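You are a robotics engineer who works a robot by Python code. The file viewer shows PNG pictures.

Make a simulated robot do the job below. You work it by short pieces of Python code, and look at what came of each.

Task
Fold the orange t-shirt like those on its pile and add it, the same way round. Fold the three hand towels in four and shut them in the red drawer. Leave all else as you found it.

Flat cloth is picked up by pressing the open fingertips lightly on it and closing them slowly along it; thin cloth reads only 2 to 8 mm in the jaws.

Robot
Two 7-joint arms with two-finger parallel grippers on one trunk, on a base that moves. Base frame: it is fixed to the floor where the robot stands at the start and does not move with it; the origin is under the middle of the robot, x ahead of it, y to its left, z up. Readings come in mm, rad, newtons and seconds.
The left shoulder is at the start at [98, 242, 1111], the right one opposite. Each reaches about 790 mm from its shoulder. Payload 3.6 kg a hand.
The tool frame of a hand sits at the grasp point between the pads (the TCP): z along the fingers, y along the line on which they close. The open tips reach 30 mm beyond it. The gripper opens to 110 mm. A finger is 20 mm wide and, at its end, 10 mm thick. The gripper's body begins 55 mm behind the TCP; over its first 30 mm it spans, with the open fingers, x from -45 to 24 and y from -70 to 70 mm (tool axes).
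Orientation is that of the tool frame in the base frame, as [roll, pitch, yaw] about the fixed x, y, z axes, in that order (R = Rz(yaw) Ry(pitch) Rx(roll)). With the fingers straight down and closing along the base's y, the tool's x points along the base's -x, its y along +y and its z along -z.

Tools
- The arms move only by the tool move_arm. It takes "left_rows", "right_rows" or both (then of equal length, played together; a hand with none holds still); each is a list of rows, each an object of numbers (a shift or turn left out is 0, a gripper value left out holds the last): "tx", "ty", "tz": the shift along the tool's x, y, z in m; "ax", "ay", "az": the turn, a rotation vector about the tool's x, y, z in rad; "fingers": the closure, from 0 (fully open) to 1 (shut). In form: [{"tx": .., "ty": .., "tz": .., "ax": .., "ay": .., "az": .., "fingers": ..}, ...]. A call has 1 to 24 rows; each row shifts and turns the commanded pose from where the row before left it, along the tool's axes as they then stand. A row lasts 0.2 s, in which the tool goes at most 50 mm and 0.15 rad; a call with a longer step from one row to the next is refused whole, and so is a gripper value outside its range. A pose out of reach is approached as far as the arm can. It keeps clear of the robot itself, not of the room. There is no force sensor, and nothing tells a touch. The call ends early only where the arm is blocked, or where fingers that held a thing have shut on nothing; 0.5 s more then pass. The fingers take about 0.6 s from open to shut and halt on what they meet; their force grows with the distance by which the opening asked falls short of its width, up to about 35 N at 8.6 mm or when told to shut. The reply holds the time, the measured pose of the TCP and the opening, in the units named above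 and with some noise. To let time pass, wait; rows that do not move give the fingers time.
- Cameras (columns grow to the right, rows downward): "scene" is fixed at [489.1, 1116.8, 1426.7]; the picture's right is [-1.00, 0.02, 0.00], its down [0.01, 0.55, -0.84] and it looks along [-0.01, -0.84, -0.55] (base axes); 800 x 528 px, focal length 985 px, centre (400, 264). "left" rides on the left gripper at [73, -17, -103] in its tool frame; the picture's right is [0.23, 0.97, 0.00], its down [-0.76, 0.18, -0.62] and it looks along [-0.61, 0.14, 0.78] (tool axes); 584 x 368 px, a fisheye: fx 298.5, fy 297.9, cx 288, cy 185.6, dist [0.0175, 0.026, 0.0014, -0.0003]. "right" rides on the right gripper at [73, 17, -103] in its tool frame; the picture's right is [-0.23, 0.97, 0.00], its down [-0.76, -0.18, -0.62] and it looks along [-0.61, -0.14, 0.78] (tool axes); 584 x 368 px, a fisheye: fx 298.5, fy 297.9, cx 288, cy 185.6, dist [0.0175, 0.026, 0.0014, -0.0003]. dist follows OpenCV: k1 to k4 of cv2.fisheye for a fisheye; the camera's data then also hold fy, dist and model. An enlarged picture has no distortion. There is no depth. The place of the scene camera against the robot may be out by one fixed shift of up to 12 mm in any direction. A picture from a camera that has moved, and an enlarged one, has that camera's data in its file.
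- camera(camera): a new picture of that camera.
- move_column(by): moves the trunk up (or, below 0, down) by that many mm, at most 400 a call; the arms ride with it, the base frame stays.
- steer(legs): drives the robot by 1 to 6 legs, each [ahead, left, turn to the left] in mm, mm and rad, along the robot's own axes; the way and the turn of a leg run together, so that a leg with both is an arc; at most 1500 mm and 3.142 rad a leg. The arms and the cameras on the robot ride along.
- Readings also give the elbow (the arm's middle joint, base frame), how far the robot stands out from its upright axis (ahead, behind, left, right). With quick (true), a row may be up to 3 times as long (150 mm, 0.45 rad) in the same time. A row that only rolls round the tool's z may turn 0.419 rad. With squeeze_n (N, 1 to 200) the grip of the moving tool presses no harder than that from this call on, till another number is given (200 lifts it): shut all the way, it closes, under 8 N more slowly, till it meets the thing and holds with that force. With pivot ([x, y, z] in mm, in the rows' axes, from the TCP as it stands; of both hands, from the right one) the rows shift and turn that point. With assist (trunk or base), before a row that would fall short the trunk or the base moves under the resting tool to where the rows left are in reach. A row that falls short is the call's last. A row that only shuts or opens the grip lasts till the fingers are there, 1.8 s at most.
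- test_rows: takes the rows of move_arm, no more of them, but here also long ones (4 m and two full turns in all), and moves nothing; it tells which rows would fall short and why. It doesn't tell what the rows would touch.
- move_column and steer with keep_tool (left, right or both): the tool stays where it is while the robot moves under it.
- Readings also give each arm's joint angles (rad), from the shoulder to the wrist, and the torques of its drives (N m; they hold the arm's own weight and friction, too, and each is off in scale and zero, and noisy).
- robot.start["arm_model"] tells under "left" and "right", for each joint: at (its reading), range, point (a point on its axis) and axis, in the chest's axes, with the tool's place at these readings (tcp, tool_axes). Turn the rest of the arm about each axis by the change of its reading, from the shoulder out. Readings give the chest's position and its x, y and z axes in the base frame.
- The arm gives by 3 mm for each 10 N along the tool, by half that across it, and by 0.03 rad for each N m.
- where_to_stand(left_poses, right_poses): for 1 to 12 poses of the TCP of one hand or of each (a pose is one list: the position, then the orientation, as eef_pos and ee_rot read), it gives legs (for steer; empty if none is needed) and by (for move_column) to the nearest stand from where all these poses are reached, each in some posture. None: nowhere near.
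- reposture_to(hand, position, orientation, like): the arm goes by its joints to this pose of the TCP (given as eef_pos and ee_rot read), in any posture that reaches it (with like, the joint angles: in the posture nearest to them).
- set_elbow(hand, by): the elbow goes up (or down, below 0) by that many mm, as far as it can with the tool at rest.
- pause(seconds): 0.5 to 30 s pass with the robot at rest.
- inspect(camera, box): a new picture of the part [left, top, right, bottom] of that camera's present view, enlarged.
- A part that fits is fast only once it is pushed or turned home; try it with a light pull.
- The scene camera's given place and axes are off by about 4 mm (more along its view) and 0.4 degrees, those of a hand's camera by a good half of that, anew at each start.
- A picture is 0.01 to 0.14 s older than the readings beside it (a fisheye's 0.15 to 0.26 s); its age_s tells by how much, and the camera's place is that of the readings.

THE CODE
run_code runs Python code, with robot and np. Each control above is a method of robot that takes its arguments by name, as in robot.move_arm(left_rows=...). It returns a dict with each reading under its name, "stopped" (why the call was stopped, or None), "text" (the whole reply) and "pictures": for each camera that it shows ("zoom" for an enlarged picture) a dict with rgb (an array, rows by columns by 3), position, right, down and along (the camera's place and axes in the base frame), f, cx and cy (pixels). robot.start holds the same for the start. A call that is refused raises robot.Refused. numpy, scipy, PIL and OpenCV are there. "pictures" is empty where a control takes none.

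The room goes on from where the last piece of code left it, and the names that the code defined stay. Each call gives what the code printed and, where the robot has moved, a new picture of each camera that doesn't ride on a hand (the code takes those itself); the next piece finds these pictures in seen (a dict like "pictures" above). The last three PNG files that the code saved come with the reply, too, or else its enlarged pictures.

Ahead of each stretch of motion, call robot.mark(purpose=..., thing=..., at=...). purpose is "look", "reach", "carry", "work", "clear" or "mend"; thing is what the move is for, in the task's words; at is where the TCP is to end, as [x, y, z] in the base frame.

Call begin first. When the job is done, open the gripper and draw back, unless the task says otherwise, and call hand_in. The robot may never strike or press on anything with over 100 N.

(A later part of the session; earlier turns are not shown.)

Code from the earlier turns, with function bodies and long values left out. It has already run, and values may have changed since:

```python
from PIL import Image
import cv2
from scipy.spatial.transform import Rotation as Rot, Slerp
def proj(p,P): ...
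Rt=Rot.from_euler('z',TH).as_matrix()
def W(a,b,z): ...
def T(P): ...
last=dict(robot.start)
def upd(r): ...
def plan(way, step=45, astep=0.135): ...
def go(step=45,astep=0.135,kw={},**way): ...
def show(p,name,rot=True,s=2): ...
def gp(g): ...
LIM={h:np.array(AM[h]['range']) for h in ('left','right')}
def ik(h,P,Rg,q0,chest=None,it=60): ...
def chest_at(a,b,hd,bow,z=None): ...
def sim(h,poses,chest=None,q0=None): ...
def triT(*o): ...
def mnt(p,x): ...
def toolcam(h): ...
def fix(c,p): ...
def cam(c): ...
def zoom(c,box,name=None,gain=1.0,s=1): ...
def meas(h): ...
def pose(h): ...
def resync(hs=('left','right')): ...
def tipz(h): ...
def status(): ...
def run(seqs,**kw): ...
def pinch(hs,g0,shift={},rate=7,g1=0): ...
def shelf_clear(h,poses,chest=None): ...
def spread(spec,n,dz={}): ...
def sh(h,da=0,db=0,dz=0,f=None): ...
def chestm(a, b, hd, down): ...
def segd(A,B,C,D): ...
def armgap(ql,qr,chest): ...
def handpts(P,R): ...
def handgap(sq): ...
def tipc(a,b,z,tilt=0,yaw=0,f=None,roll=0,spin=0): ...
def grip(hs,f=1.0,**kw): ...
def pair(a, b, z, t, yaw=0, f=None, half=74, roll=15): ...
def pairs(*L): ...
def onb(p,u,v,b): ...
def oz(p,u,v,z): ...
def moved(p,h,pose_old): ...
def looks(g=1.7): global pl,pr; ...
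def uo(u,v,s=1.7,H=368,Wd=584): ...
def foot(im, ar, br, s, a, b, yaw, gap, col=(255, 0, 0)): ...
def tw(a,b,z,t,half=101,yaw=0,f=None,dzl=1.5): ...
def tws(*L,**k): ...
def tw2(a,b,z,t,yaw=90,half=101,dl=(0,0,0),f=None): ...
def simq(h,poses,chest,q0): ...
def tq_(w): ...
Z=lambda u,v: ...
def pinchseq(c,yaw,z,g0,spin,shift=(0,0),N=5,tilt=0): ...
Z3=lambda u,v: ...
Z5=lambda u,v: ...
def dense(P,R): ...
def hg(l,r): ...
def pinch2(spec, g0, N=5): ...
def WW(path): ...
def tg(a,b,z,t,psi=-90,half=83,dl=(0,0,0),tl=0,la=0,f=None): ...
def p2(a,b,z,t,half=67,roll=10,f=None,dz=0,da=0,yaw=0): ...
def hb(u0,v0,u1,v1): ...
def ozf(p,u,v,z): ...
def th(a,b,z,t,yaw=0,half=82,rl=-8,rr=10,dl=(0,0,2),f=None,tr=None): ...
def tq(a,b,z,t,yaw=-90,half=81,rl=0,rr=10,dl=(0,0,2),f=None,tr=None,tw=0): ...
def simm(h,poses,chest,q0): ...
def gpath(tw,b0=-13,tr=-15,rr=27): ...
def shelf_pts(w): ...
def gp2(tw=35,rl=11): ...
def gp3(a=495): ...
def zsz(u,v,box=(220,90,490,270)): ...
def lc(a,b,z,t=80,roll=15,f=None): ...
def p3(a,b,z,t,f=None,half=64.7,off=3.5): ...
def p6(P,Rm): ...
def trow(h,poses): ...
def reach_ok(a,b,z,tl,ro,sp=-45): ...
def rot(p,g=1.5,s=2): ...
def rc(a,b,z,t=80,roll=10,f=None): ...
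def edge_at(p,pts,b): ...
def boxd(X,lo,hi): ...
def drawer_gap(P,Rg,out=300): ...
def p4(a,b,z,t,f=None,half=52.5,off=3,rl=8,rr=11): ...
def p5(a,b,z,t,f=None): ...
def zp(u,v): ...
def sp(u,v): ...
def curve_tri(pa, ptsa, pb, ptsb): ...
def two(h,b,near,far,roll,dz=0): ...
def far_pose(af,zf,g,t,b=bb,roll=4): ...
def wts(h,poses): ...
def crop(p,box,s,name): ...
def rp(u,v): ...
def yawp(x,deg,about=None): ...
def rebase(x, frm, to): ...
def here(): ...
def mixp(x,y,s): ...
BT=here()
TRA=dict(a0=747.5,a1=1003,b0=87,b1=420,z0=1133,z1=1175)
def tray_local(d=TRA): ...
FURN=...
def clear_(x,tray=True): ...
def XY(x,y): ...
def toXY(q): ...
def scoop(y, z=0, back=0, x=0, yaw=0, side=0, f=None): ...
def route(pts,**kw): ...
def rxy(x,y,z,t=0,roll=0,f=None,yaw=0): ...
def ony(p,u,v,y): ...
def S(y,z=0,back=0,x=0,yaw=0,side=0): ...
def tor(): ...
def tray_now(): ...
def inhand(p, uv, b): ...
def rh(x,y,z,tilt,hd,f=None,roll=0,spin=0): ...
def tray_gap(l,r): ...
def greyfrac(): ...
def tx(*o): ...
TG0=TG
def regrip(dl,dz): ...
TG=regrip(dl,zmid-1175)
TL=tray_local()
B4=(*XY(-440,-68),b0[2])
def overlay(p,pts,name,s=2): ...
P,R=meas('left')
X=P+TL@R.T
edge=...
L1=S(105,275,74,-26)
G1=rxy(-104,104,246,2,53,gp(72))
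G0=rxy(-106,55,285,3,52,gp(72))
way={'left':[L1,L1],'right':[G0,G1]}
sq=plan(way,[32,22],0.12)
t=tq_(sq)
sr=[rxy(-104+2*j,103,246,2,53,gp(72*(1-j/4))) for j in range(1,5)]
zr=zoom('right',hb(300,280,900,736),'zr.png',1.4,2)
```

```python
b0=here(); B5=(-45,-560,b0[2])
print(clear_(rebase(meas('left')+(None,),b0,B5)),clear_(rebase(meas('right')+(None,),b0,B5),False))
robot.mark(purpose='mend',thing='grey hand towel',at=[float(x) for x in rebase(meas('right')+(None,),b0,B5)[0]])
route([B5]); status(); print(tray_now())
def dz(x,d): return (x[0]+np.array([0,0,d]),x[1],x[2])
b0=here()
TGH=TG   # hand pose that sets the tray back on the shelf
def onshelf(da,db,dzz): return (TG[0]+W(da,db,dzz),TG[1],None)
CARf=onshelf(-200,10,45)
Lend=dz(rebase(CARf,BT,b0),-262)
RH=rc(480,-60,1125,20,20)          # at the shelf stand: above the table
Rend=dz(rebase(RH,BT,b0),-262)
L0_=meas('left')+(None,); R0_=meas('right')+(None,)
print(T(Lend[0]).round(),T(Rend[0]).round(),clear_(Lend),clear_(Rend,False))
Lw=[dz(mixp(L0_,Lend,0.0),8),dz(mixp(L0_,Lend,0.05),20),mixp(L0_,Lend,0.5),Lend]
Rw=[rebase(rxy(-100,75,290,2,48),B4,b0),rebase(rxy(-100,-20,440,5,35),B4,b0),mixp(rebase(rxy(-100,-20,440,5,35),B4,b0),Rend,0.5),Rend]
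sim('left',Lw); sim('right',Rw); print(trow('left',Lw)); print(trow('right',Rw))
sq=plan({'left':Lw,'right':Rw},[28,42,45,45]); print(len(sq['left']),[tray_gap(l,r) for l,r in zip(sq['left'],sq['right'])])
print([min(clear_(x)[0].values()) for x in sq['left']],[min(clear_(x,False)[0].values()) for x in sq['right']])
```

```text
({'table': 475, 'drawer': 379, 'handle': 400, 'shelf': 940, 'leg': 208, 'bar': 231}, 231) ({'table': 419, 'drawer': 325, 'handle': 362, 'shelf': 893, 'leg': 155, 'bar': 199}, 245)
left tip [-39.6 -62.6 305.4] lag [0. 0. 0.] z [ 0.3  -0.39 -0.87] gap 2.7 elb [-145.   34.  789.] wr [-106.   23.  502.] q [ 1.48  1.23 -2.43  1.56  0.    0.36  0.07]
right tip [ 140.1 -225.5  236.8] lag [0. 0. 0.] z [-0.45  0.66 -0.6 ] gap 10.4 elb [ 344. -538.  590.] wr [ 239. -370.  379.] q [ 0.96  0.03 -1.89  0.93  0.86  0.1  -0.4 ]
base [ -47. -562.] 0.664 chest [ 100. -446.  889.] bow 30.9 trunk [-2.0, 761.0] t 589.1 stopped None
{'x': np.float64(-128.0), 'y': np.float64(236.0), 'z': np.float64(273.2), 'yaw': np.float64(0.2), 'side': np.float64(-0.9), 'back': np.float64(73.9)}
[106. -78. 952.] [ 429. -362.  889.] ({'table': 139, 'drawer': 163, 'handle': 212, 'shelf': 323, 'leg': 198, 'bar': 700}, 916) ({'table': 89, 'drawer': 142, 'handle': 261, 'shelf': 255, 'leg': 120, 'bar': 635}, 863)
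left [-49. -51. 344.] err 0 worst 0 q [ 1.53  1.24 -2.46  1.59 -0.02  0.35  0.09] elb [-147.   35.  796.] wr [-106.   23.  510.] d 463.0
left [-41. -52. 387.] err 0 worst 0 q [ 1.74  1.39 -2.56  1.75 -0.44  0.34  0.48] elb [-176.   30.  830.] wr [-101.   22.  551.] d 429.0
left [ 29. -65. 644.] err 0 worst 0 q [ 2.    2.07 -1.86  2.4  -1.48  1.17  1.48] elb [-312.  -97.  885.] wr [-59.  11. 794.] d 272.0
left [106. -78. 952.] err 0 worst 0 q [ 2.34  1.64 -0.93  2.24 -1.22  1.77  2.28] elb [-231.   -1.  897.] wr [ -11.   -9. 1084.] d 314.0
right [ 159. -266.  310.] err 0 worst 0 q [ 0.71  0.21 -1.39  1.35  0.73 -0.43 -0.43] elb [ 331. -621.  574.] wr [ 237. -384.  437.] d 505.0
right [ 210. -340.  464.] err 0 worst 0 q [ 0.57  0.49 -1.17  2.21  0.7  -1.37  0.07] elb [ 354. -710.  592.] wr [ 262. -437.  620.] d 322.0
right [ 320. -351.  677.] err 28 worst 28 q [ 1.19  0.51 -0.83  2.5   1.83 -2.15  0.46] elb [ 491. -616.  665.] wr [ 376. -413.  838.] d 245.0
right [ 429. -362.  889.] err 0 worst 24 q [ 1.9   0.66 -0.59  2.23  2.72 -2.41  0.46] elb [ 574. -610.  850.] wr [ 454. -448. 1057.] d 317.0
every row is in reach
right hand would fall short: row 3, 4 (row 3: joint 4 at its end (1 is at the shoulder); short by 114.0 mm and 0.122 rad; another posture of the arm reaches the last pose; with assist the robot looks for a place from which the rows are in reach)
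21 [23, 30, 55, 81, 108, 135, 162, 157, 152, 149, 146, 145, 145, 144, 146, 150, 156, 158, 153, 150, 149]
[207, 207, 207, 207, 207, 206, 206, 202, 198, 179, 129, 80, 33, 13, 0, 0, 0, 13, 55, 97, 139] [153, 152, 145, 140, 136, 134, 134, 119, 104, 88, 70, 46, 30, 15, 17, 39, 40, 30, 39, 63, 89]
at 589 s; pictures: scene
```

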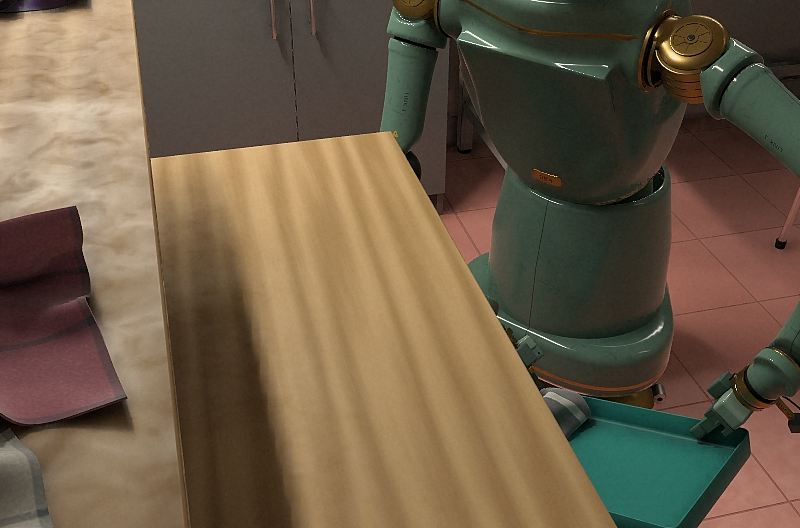

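```python
import inspect as _i
status()
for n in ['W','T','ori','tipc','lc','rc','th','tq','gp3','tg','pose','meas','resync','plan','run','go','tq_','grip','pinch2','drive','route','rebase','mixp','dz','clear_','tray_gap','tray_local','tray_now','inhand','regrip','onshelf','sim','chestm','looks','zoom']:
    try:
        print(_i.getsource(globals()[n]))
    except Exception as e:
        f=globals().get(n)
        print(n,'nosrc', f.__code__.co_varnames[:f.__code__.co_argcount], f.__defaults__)
```

```text
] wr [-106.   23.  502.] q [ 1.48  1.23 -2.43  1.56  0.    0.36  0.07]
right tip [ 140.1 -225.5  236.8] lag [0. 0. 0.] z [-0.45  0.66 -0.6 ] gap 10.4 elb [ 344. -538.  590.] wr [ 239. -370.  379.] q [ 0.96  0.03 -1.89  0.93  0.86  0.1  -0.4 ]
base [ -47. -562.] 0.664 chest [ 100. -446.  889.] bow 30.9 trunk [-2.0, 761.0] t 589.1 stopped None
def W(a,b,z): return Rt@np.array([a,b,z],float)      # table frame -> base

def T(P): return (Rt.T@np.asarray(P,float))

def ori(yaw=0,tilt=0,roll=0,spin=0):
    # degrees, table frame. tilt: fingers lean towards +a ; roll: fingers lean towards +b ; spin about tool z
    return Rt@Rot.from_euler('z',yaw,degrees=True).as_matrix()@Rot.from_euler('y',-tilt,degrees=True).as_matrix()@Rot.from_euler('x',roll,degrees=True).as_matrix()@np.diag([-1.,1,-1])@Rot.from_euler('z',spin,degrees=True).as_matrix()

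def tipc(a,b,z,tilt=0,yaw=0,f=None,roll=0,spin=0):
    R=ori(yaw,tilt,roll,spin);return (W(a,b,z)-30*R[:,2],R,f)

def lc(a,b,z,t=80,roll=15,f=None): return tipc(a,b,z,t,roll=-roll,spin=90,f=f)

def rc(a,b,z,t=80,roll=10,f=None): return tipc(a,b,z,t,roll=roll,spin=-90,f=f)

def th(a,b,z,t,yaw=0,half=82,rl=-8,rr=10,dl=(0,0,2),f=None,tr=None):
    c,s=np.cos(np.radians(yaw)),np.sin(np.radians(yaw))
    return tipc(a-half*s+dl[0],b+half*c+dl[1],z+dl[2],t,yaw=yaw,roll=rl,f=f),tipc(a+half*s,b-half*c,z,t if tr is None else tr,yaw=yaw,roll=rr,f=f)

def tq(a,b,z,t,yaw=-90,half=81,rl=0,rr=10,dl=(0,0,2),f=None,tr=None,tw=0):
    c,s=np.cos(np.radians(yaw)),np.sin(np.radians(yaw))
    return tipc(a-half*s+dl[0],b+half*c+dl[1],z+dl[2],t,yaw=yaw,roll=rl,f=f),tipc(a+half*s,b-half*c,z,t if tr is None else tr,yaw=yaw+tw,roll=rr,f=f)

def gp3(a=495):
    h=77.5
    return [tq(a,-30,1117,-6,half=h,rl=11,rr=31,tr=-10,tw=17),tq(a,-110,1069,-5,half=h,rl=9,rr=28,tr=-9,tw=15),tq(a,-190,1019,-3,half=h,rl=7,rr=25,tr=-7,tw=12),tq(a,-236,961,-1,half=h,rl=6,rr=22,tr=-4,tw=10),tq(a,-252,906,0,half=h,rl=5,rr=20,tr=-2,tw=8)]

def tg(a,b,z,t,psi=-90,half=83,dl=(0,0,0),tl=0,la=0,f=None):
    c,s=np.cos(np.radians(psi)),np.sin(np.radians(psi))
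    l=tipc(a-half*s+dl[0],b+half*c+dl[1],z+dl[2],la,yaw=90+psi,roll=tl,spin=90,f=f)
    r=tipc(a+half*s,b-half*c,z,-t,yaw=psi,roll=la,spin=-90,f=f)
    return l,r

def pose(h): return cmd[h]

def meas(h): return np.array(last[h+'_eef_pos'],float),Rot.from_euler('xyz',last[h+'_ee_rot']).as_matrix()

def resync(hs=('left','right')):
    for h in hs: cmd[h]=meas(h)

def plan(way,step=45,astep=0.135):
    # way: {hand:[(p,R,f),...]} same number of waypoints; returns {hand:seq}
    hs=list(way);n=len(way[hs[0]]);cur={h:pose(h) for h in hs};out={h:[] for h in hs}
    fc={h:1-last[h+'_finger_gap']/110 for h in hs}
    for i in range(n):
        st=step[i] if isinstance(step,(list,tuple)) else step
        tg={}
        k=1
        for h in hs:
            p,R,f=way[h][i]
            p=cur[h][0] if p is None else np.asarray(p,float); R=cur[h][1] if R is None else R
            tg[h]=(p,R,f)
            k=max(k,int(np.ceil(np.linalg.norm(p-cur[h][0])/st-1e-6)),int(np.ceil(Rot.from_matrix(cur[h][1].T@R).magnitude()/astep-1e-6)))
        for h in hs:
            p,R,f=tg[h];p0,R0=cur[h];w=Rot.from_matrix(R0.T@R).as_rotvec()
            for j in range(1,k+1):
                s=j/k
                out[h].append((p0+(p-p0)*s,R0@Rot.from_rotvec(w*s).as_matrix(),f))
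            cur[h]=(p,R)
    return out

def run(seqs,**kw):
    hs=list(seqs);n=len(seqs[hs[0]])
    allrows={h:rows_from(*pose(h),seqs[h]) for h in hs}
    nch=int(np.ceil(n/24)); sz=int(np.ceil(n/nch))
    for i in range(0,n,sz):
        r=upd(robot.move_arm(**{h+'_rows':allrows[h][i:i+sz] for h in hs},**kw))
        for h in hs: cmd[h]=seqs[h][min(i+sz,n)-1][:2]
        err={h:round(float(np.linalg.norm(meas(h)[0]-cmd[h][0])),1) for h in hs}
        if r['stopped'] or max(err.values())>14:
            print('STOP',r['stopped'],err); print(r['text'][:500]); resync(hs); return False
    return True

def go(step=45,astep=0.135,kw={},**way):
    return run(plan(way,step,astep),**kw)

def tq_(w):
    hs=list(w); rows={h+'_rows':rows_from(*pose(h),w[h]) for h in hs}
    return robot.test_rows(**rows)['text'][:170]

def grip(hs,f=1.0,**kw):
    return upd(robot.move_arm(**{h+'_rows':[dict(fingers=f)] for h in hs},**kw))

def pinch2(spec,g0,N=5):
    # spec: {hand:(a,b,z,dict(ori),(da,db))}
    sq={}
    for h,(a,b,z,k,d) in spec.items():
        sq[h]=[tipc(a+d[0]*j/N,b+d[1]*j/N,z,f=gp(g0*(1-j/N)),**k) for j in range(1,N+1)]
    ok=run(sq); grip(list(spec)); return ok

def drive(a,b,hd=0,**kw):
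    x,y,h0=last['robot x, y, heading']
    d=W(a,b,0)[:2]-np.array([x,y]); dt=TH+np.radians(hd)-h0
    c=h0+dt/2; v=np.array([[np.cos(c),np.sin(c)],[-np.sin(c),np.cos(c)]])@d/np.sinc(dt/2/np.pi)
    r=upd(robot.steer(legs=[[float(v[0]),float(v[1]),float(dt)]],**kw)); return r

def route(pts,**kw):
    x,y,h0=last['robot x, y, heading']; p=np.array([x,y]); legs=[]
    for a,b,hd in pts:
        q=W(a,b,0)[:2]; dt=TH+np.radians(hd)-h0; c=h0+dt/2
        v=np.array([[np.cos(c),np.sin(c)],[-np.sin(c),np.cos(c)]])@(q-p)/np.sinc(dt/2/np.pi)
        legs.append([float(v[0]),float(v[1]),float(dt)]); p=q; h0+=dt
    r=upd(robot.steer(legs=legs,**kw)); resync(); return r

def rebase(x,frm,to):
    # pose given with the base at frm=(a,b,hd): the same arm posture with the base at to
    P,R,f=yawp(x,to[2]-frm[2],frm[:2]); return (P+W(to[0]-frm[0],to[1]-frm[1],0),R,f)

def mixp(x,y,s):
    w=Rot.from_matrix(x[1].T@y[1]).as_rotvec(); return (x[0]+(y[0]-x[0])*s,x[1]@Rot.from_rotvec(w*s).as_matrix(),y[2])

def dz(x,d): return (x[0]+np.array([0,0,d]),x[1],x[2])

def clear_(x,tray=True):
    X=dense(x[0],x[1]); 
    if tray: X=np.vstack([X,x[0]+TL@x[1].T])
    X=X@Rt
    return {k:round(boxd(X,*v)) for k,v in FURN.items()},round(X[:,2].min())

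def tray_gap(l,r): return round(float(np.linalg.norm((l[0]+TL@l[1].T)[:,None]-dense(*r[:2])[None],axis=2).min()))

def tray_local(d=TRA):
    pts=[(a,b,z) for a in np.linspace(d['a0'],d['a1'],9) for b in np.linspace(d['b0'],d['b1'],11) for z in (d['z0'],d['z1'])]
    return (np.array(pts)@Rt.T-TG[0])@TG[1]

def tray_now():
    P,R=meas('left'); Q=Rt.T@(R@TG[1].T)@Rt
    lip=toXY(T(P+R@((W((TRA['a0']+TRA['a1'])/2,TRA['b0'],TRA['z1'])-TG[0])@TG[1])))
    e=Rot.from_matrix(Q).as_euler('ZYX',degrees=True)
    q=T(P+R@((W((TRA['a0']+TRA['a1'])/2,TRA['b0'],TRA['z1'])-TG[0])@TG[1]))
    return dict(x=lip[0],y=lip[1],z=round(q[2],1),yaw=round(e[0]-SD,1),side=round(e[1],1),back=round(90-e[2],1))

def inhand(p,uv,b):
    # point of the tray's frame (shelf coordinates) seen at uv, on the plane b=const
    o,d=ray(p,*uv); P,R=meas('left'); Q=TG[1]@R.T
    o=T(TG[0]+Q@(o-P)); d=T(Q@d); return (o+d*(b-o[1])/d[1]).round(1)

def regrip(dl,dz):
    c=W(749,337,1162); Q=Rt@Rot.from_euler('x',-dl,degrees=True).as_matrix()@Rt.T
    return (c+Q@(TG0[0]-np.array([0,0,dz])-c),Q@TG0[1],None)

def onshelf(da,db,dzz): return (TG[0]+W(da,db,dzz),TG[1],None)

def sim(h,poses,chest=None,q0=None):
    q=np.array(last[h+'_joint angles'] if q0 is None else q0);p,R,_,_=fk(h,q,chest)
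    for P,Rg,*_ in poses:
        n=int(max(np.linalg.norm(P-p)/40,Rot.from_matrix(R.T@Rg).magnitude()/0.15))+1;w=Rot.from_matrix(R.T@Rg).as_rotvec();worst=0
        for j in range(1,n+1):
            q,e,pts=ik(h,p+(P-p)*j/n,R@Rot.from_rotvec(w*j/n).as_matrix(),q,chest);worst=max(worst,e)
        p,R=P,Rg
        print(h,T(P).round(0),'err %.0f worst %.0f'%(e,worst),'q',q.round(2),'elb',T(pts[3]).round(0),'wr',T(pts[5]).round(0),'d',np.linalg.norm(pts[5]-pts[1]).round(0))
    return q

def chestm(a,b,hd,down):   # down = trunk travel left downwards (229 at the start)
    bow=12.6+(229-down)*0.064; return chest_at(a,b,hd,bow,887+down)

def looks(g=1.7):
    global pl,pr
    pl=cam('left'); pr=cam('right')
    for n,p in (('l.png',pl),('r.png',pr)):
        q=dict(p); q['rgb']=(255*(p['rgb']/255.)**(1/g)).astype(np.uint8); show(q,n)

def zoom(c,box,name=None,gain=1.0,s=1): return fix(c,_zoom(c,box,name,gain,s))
at 589 s; pictures: none, as the robot has not moved
```

```python
status()
print(FURN); print(TRA); print('TG',T(TG[0]),T(TG0[0]), BT)
looks()
ps=cam('scene'); show(ps,'s.png')
```

```text
left tip [-39.6 -62.6 305.4] lag [0. 0. 0.] z [ 0.3  -0.39 -0.87] gap 2.7 elb [-145.   34.  789.] wr [-106.   23.  502.] q [ 1.48  1.23 -2.43  1.56  0.    0.36  0.07]
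right tip [ 140.1 -225.5  236.8] lag [0. 0. 0.] z [-0.45  0.66 -0.6 ] gap 10.4 elb [ 344. -538.  590.] wr [ 239. -370.  379.] q [ 0.96  0.03 -1.89  0.93  0.86  0.1  -0.4 ]
base [ -47. -562.] 0.664 chest [ 100. -446.  889.] bow 30.9 trunk [-2.0, 761.0] t 589.1 stopped None
{'table': ((406, -326, 753), (1005, 1200, 777)), 'drawer': ((410, -258, 645), (830, 126, 753)), 'handle': ((366, -142, 688), (412, 12, 704)), 'shelf': ((744, -400, 1105), (1005, 1200, 1133)), 'leg': ((421, -300, 0), (451, -270, 753)), 'bar': ((451, -300, 100), (1000, -270, 230))}
{'a0': 747.5, 'a1': 1003, 'b0': 87, 'b1': 420, 'z0': 1133, 'z1': 1175}
TG [ 749.          342.52687695 1168.81056521] [ 749.          342.07391819 1169.29434476] (np.float64(54.83240194141672), np.float64(236.63488267230366), np.float64(-21.192226013779198))
at 589 s; pictures: l.png, r.png, s.png
```

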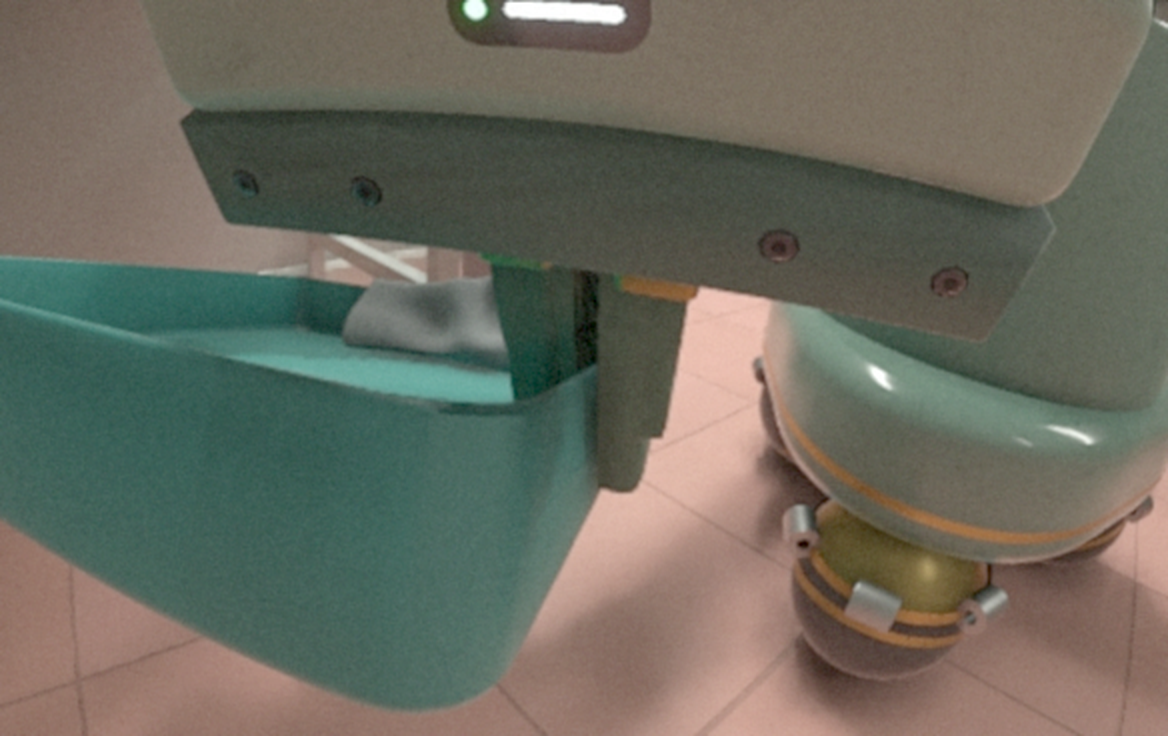

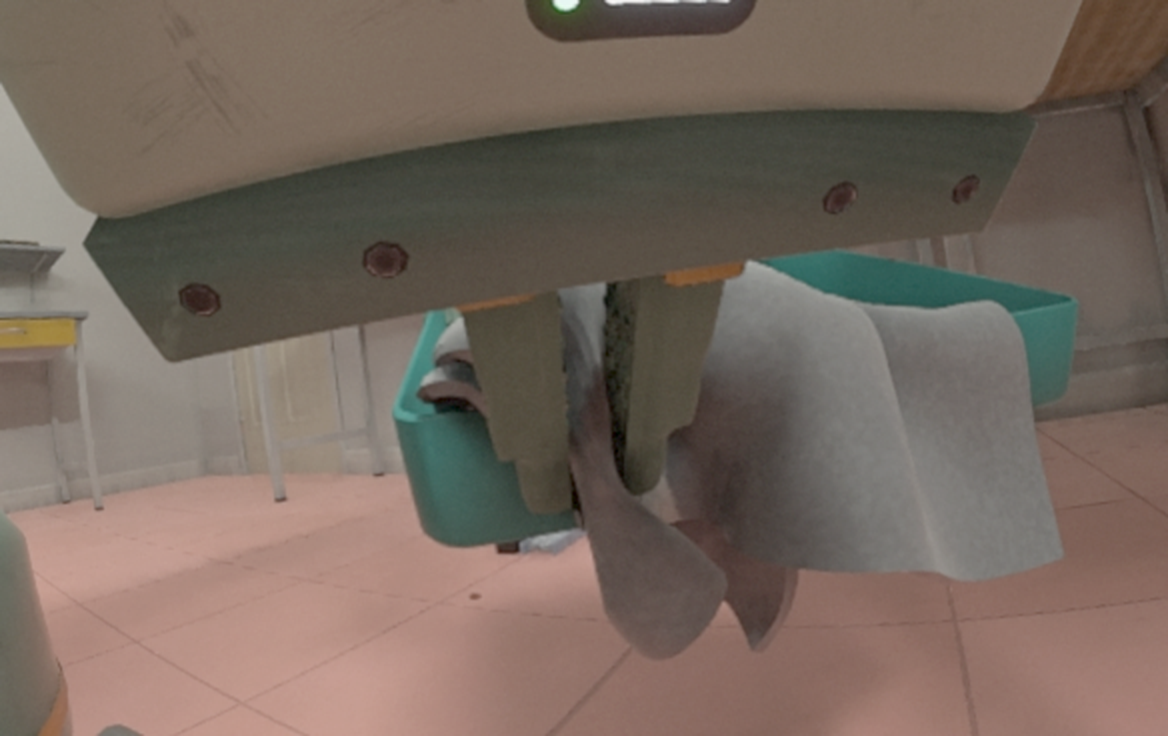

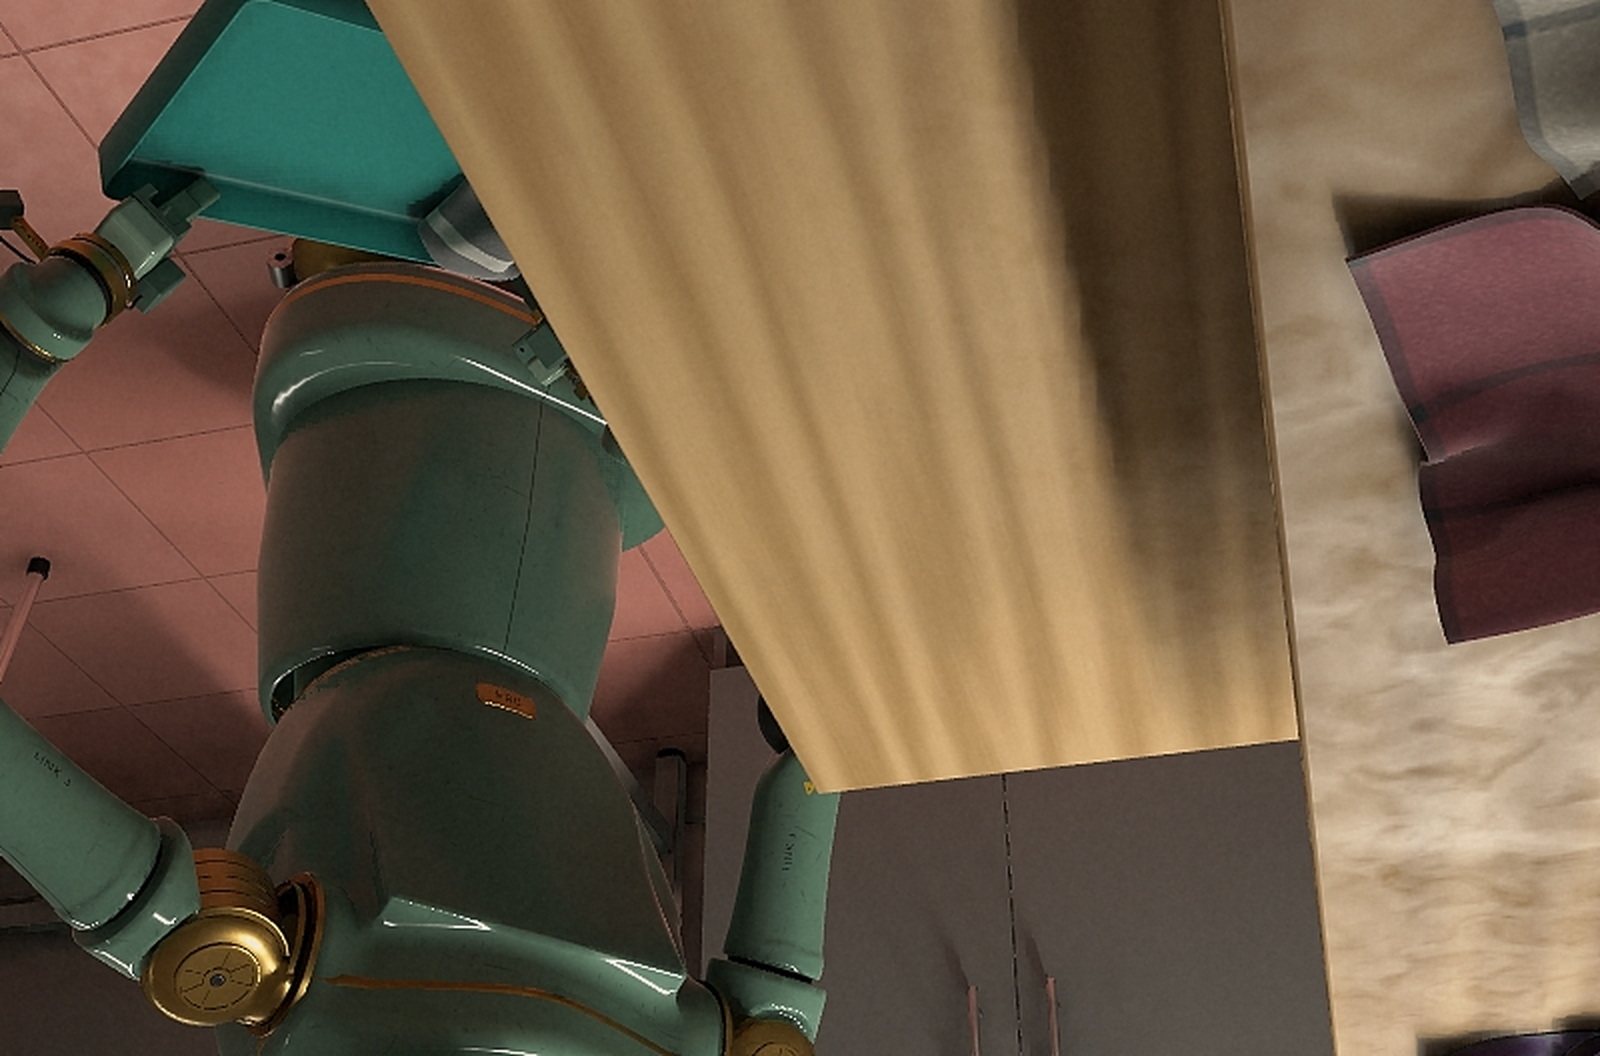

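```python
L0=meas('left')+(None,); R0=meas('right')+(None,)
X=(L0[0]+TL@L0[1].T)@Rt; print('tray',X.min(0).round(),X.max(0).round(), tray_now())
print('R axes',(Rt.T@R0[1]).round(2))
B0=(-47,-562,38)
ch=chestm(*B0,266); print(T(ch[0]))
print(LIM['left'].round(2).tolist()); print(LIM['right'].round(2).tolist())
# column rise
ql=np.array(last['left_joint angles']); qr=np.array(last['right_joint angles'])
for s in (0.25,0.5,0.75,1):
    c=chest_at(*B0,30.9+(10.2-30.9)*s,889+(1153-889)*s)
    ql,el,pl_=ik('left',dz(L0,266*s)[0],L0[1],ql,c); qr,er,pr_=ik('right',dz(R0,266*s)[0],R0[1],qr,c)
    print(s,round(el),round(er),ql.round(2),qr.round(2),np.linalg.norm(pl_[5]-pl_[1]).round(),np.linalg.norm(pr_[5]-pr_[1]).round())
Lf=rebase(onshelf(-230,10,45),BT,B0)
print('Lf',T(Lf[0]).round(),(Rt.T@Lf[1]).round(2),clear_(Lf))
print('turn',np.degrees(Rot.from_matrix(Rt.T@Lf[1]@L0[1].T@Rt).as_rotvec()).round(1))
```

```text
tray [-100. -251.  231.] [303. 167. 368.] {'x': np.float64(-128.0), 'y': np.float64(236.0), 'z': np.float64(273.2), 'yaw': np.float64(0.2), 'side': np.float64(-0.9), 'back': np.float64(73.9)}
R axes [[ 0.38 -0.81 -0.45]
 [-0.47 -0.59  0.66]
 [-0.8  -0.04 -0.6 ]]
[   3.67196739 -522.41072021 1153.        ]
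[[-1.15, 2.97], [-0.4, 2.57], [-2.57, 2.57], [0.03, 2.51], [-2.86, 2.86], [-2.86, 2.86], [-3.0, 3.0]]
[[-1.15, 2.97], [-0.4, 2.57], [-2.57, 2.57], [0.03, 2.51], [-2.86, 2.86], [-2.86, 2.86], [-3.0, 3.0]]
0.25 0 0 [ 1.47  1.17 -2.49  1.51 -0.    0.4   0.12] [ 0.98 -0.05 -2.09  0.83  0.9   0.22 -0.27] 478.0 573.0
0.5 0 0 [ 1.44  1.11 -2.53  1.45 -0.    0.45  0.16] [ 0.97 -0.13 -2.28  0.71  0.89  0.34 -0.1 ] 488.0 583.0
0.75 0 0 [ 1.39  1.04 -2.56  1.38 -0.    0.5   0.2 ] [ 0.9  -0.23 -2.49  0.52  0.84  0.48  0.12] 500.0 595.0
1 0 15 [ 1.31  0.98 -2.56  1.29 -0.04  0.57  0.26] [ 0.7  -0.35 -2.56  0.09  0.49  0.69  0.49] 515.0 602.0
Lf [  91. -104. 1214.] [[-0.6   0.51  0.61]
 [ 0.36  0.86 -0.37]
 [-0.72 -0.   -0.7 ]] ({'table': 401, 'drawer': 425, 'handle': 474, 'shelf': 307, 'leg': 440, 'bar': 958}, 1178)
turn [-11.6 -11.4  22.7]
at 589 s; pictures: none, as the robot has not moved
```

```python
def rotT(x,v):  # turn a pose about its TCP, table-frame rotvec in degrees
    Q=Rt@Rot.from_rotvec(np.radians(v)).as_matrix()@Rt.T
    return (x[0],Q@x[1],x[2])
def sh(x,da=0,db=0,dz_=0): return (x[0]+W(da,db,dz_),x[1],x[2])
Lf=rebase(onshelf(-230,10,45),BT,B0)
La=sh(L0,-25,25,20); Ra=sh(R0,25,-35,110)
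Lb=sh(mixp(L0,Lf,0.0),-20,30,120); 
# right hand: fingers to straight down
z=T(R0[1][:,2]); ax=np.cross(z,[0,0,-1]); ang=np.degrees(np.arcsin(np.linalg.norm(ax))); ax/=np.linalg.norm(ax); print(ang)
Rb=sh(rotT(R0,ax*10),55,-60,270)
sim('left',[La,Lb]); sim('right',[Ra,Rb])
for s in np.linspace(0,1,5): print(tray_gap(mixp(L0,La,s),mixp(R0,Ra,s)),tray_gap(mixp(La,Lb,s),mixp(Ra,Rb,s)))
w=plan(dict(left=[La,Lb],right=[Ra,Rb])); print(len(w['left']),tq_(w))
ql=sim('left',[La,Lb]); qr=sim('right',[Ra,Rb])
ch=chestm(*B0,266)
ql,e,_=ik('left',*dz(Lb,266)[:2],ql,ch); print(e); qr,e,_=ik('right',*dz(Rb,266)[:2],qr,ch); print(e,qr.round(2))
Lc=mixp(dz(Lb,266),Lf,0.5); Lc=(W(20,-70,930),Lc[1],None)
print(clear_(Lc)); 
sim('left',[Lc,Lf],ch,ql)
print((Rt.T@Rb[1]).round(2))
```

```text
52.79750566236965
left [-74. -26. 356.] err 0 worst 0 q [ 1.59  1.3  -2.52  1.53 -0.1   0.47  0.08] elb [-160.   33.  809.] wr [-131.   48.  522.] d 473.0
left [-69. -21. 456.] err 0 worst 0 q [ 1.93  1.76 -2.41  1.86 -1.25  0.75  0.89] elb [-260.  -27.  865.] wr [-126.   53.  622.] d 405.0
right [ 179. -280.  373.] err 0 worst 0 q [ 0.73  0.38 -1.38  1.65  0.76 -0.51 -0.36] elb [ 366. -658.  585.] wr [ 264. -405.  488.] d 450.0
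right [ 209. -305.  533.] err 0 worst 0 q [ 0.79  0.46 -1.21  2.3   0.91 -1.39  0.21] elb [ 397. -667.  600.] wr [ 281. -412.  672.] d 299.0
26 104
28 121
49 138
76 156
104 173
7 every row is in reach
left [-74. -26. 356.] err 0 worst 0 q [ 1.59  1.3  -2.52  1.53 -0.1   0.47  0.08] elb [-160.   33.  809.] wr [-131.   48.  522.] d 473.0
left [-69. -21. 456.] err 0 worst 0 q [ 1.93  1.76 -2.41  1.86 -1.25  0.75  0.89] elb [-260.  -27.  865.] wr [-126.   53.  622.] d 405.0
right [ 179. -280.  373.] err 0 worst 0 q [ 0.73  0.38 -1.38  1.65  0.76 -0.51 -0.36] elb [ 366. -658.  585.] wr [ 264. -405.  488.] d 450.0
right [ 209. -305.  533.] err 0 worst 0 q [ 0.79  0.46 -1.21  2.3   0.91 -1.39  0.21] elb [ 397. -667.  600.] wr [ 281. -412.  672.] d 299.0
0.0004249387053235073
6.782637080237297e-06 [ 0.79  0.47 -1.25  1.99  1.21 -1.16  0.04]
({'table': 93, 'drawer': 117, 'handle': 160, 'shelf': 416, 'leg': 213, 'bar': 664}, 859)
left [ 20. -70. 930.] err 0 worst 0 q [ 2.21  1.75 -2.22  2.14 -1.52  1.3   1.62] elb [-339.  -89. 1119.] wr [ -68.    6. 1080.] d 339.0
left [  91. -104. 1214.] err 0 worst 0 q [ 2.58  1.43 -1.77  2.05 -1.27  1.6   2.23] elb [-275.  -47. 1200.] wr [ -26.  -34. 1346.] d 362.0
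[[ 0.45 -0.81 -0.38]
 [-0.58 -0.59  0.56]
 [-0.68 -0.03 -0.73]]
at 589 s; pictures: scene
```

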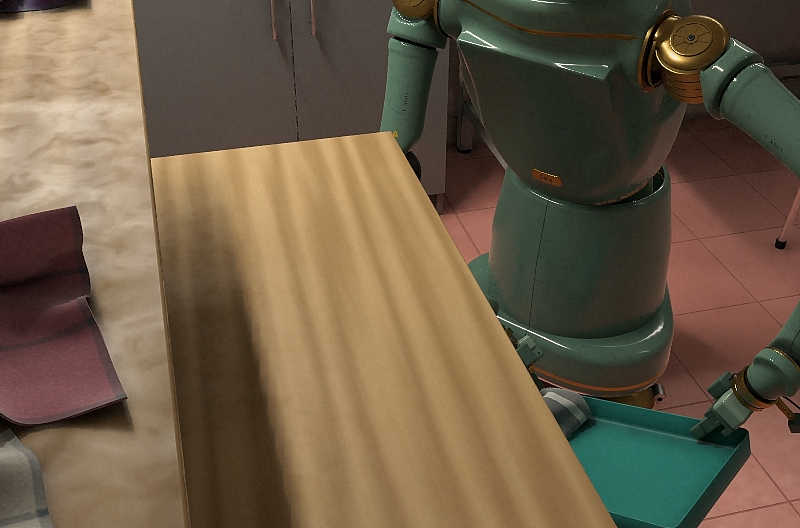

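```python
Lb=sh(L0,-30,30,40); La=sh(L0,-20,20,10)
Rb=sh(rotT(R0,ax*18),65,-65,250)
robot.mark(purpose='mend',thing='grey hand towel',at=[float(v) for v in dz(Rb,266)[0]])
ok=go(left=[La,Lb],right=[Ra,Rb]); status()
if ok:
    r=upd(robot.move_column(by=268)); resync(); status()
looks()
```

```text
left tip [-70.  -32.6 346.2] lag [-0.6  0.   0.8] z [ 0.31 -0.39 -0.87] gap 2.7 elb [-188.   22.  826.] wr [-138.   53.  543.] q [ 1.57  1.42 -2.4   1.59 -0.42  0.5   0.3 ]
right tip [ 208.4 -295.9  483.1] lag [-0.7  0.1  0.5] z [-0.32  0.48 -0.82] gap 10.4 elb [ 405. -652.  602.] wr [ 278. -401.  670.] q [ 0.84  0.44 -1.26  2.26  0.94 -1.53  0.32]
base [ -46. -562.] 0.664 chest [  99. -446.  890.] bow 30.9 trunk [-2.0, 761.0] t 591.9 stopped None
left tip [-69.4 -32.5 614.5] lag [0. 0. 0.] z [ 0.31 -0.39 -0.87] gap 2.7 elb [-246.  -44. 1061.] wr [-138.   53.  811.] q [ 0.94  1.26 -1.82  1.34 -0.89  0.77  0.69]
right tip [ 208.  -295.8  750.5] lag [0. 0. 0.] z [-0.32  0.47 -0.82] gap 10.4 elb [ 389. -668.  935.] wr [ 279. -401.  936.] q [ 0.88  0.45 -1.35  1.94  1.21 -1.23  0.13]
base [ -46. -562.] 0.664 chest [   3. -522. 1158.] bow 10.1 trunk [-270.0, 493.0] t 595.9 stopped None
at 596 s; pictures: scene, l.png, r.png
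```

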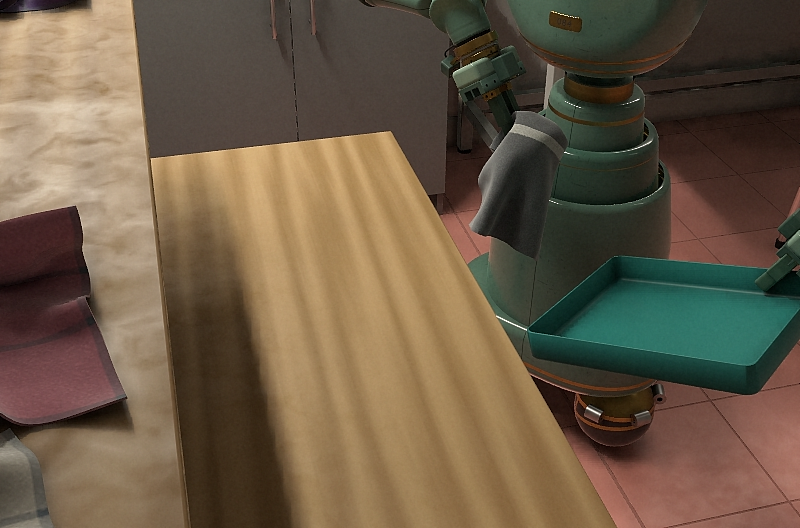

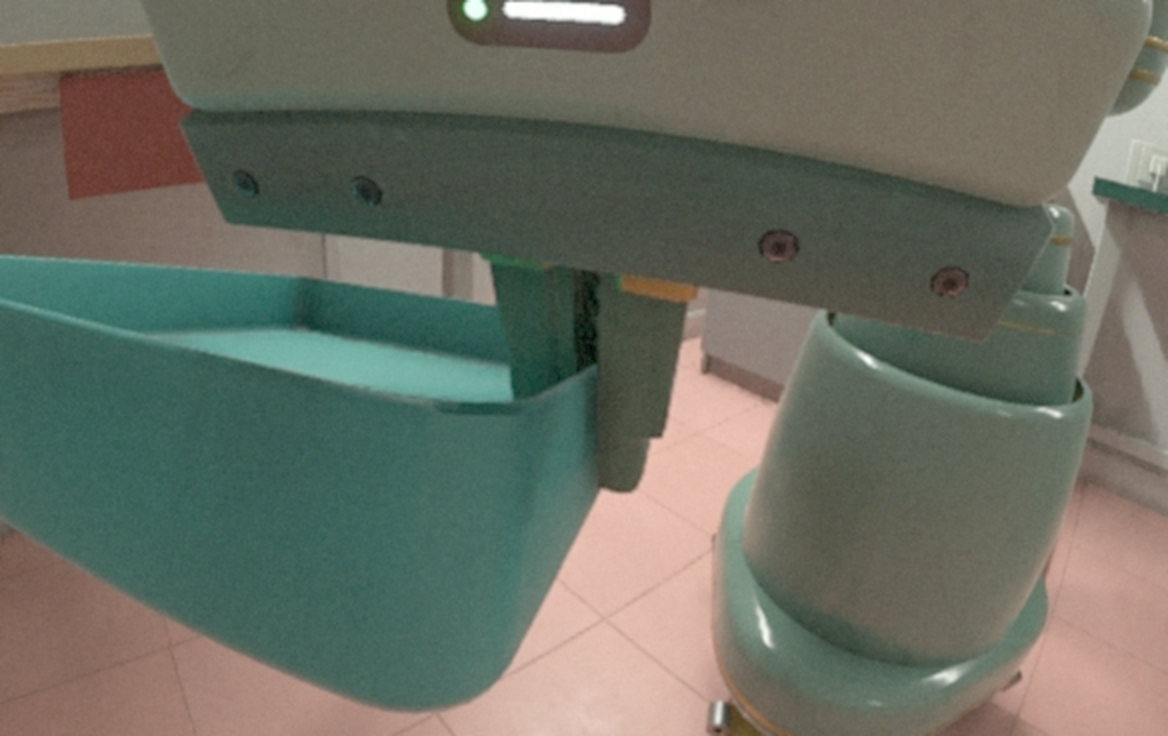

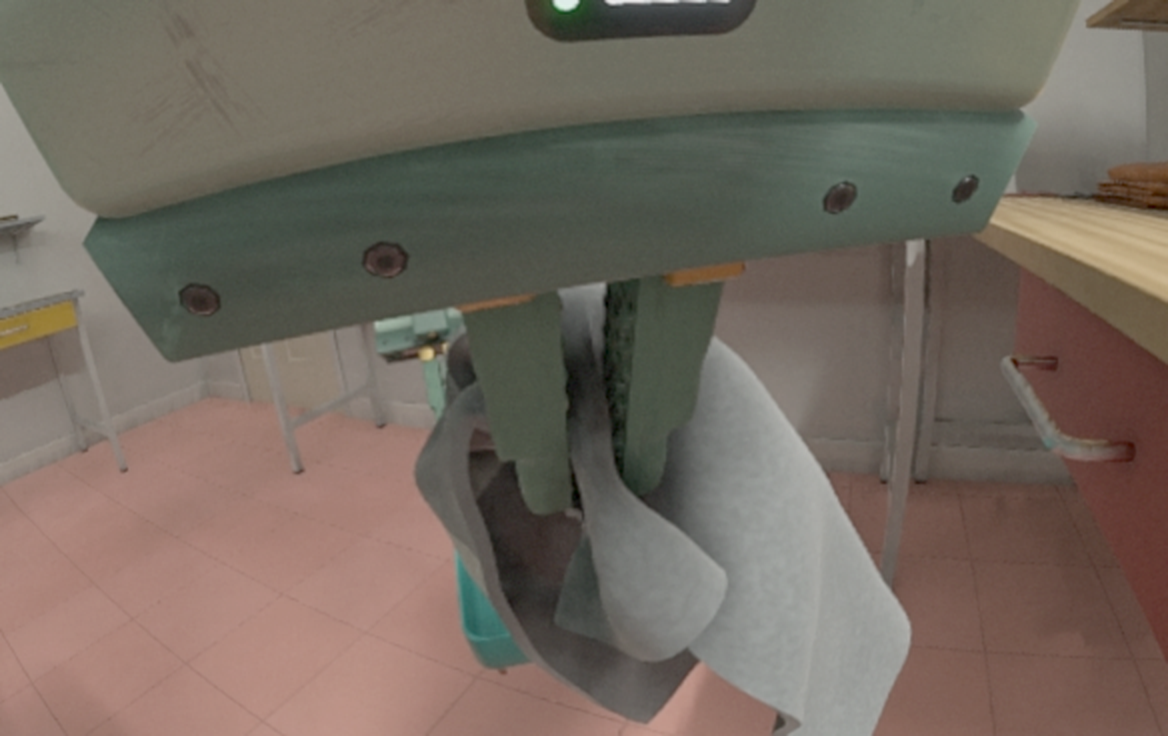

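```python
z1=zoom('scene',[440,80,600,280],'z.png',gain=1.5)
ps=cam('scene')
for uv in [(535,256),(470,230),(517,112),(566,140)]: print(uv,onb(ps,*uv,-280))
R1=meas('right')+(None,); L1=meas('left')+(None,)
print((Rt.T@R1[1]).round(2))
Q=Rt.T@R1[1]
print('rel', (Rt.T@rebase(R1,B0,BT)[1]).round(2), T(rebase(R1,B0,BT)[0]))
```

```text
(535, 256) [ 174. -280.  547.]
(470, 230) [ 289. -280.  614.]
(517, 112) [ 225. -280.  809.]
(566, 140) [ 141. -280.  753.]
[[ 0.5  -0.8  -0.32]
 [-0.65 -0.6   0.47]
 [-0.57 -0.03 -0.82]]
rel [[-0.3  -0.92  0.24]
 [-0.76  0.38  0.52]
 [-0.57 -0.03 -0.82]] [406.84543712 138.36791828 780.8       ]
at 596 s; pictures: z.png
```

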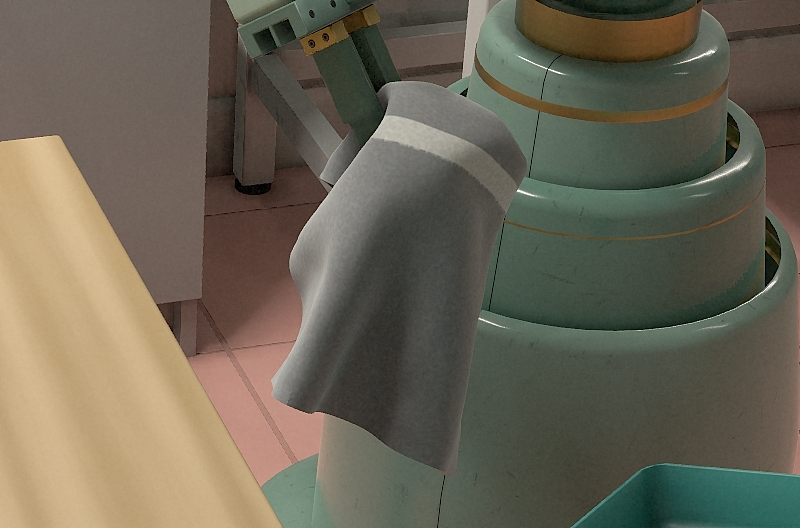

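```python
B0=(-46,-562,38.04)
Rr=rebase(R1,B0,BT); Rr=(W(420,-95,1090),Rr[1],None)
Rf=rebase(Rr,BT,B0); print('Rf',T(Rf[0]).round())
Lf=rebase(onshelf(-230,10,45),BT,B0)
Lc=(W(-10,-45,930),mixp(L1,Lf,0.5)[1],None)
Rc=(W(310,-350,1020),R1[1],None)
sim('left',[Lc,Lf]); sim('right',[Rc,Rf])
w=plan(dict(left=[Lc,Lf],right=[Rc,Rf])); print(len(w['left']),tq_(w))
for l,r in list(zip(w['left'],w['right']))[::2]:
    c=clear_(l)[0]; print(T(l[0]).round(),min(c.values()),'gap',tray_gap(l,r),T(r[0]).round(),min(clear_(r,False)[0].values()))
pts=[B0,(-70,-150,0),BT]
for i in range(2):
    for s in (0.25,0.5,0.75,1):
        B=np.array(pts[i])*(1-s)+np.array(pts[i+1])*s
        l=rebase(Lf,B0,B); X=(l[0]+TL@l[1].T)@Rt; print(B.round(),X.min(0).round(),X.max(0).round(),T(rebase(Rf,B0,B)[0]).round())
```

```text
Rf [ 426. -418. 1090.]
left [-10. -45. 930.] err 0 worst 0 q [ 1.41  1.77 -1.54  2.06 -1.32  1.21  1.42] elb [-346.  -93. 1166.] wr [ -99.   30. 1080.] d 359.0
left [  92. -104. 1214.] err 0 worst 0 q [ 1.83  1.4  -0.96  2.06 -1.4   1.7   2.27] elb [-260.  -35. 1177.] wr [ -25.  -34. 1346.] d 360.0
right [ 310. -350. 1020.] err 0 worst 0 q [ 1.42  0.71 -1.12  2.18  2.01 -1.53  0.29] elb [ 474. -695. 1086.] wr [ 371. -440. 1176.] d 331.0
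right [ 426. -418. 1090.] err 0 worst 0 q [ 1.54  0.97 -1.    1.96  2.45 -1.75 -0.01] elb [ 472. -772. 1129.] wr [ 487. -508. 1246.] d 384.0
14 every row is in reach
[-69. -24. 686.] 98 gap 220 [ 231. -316.  815.] 115
[-49. -31. 767.] 61 gap 210 [ 257. -327.  883.] 154
[-30. -38. 849.] 81 gap 203 [ 284. -339.  952.] 200
[-10. -45. 930.] 107 gap 196 [ 310. -350. 1020.] 243
[  19.  -62. 1011.] 181 gap 178 [ 343. -369. 1040.] 251
[  48.  -79. 1092.] 268 gap 186 [ 376. -389. 1060.] 266
[  77.  -95. 1173.] 315 gap 206 [ 409. -408. 1080.] 237
[ -52. -459.   29.] [ 100. -196. 1178.] [ 519.  214. 1220.] [ 437. -395. 1090.]
[ -58. -356.   19.] [ 170. -164. 1178.] [ 581.  255. 1220.] [ 435. -373. 1090.]
[ -64. -253.   10.] [ 235. -137. 1178.] [ 625.  280. 1220.] [ 419. -352. 1090.]
[ -70. -150.    0.] [ 291. -113. 1178.] [ 650.  290. 1220.] [ 390. -327. 1090.]
[-39. -53.  -5.] [ 353.  -61. 1178.] [ 690.  329. 1220.] [ 403. -272. 1090.]
[ -8.  43. -11.] [ 412.   -9. 1178.] [ 724.  365. 1220.] [ 412. -216. 1090.]
[ 24. 140. -16.] [ 466.   44. 1178.] [ 752.  399. 1220.] [ 418. -157. 1090.]
[ 55. 237. -21.] [ 517.   97. 1178.] [ 773.  430. 1220.] [ 420.  -95. 1090.]
at 596 s; pictures: scene
```

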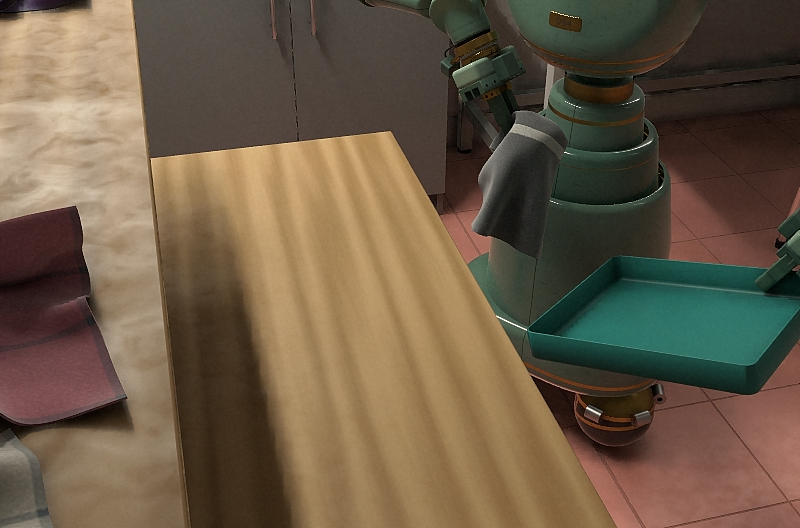

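```python
robot.mark(purpose='mend',thing='tray (back to the shelf)',at=[float(v) for v in onshelf(-230,10,45)[0]])
ok=run(w); status()
if ok:
    r=route([(-70,-150,0),BT]); status()
looks()
```

```text
left tip [ 111.8 -114.8 1185.8] lag [1.6 0.3 0.1] z [ 0.61 -0.38 -0.7 ] gap 2.7 elb [-255.  -33. 1173.] wr [ -24.  -34. 1347.] q [ 1.75  1.39 -0.87  2.05 -1.42  1.72  2.27]
right tip [ 415.8 -403.6 1060.5] lag [-0.4  0.1  0.8] z [-0.32  0.47 -0.82] gap 10.4 elb [ 472. -773. 1132.] wr [ 486. -508. 1247.] q [ 1.55  0.98 -1.01  1.96  2.45 -1.74 -0.01]
base [ -46. -562.] 0.664 chest [   3. -522. 1158.] bow 10.1 trunk [-270.0, 493.0] t 599.8 stopped None
left tip [ 532.1  314.6 1185.7] lag [0. 0. 0.] z [-0.02 -0.71 -0.7 ] gap 2.7 elb [ 422.  675. 1174.] wr [ 536.  472. 1347.] q [ 1.75  1.39 -0.87  2.05 -1.43  1.73  2.27]
right tip [ 430.8  -92.1 1060.3] lag [0. 0. 0.] z [ 0.25  0.51 -0.82] gap 9.9 elb [ 138. -323. 1132.] wr [ 375. -205. 1247.] q [ 1.55  0.98 -1.01  1.96  2.46 -1.74 -0.01]
base [ 66. 238.] -0.388 chest [ 125.  208. 1158.] bow 10.1 trunk [-271.0, 492.0] t 604.8 stopped None
at 605 s; pictures: scene, l.png, r.png
```

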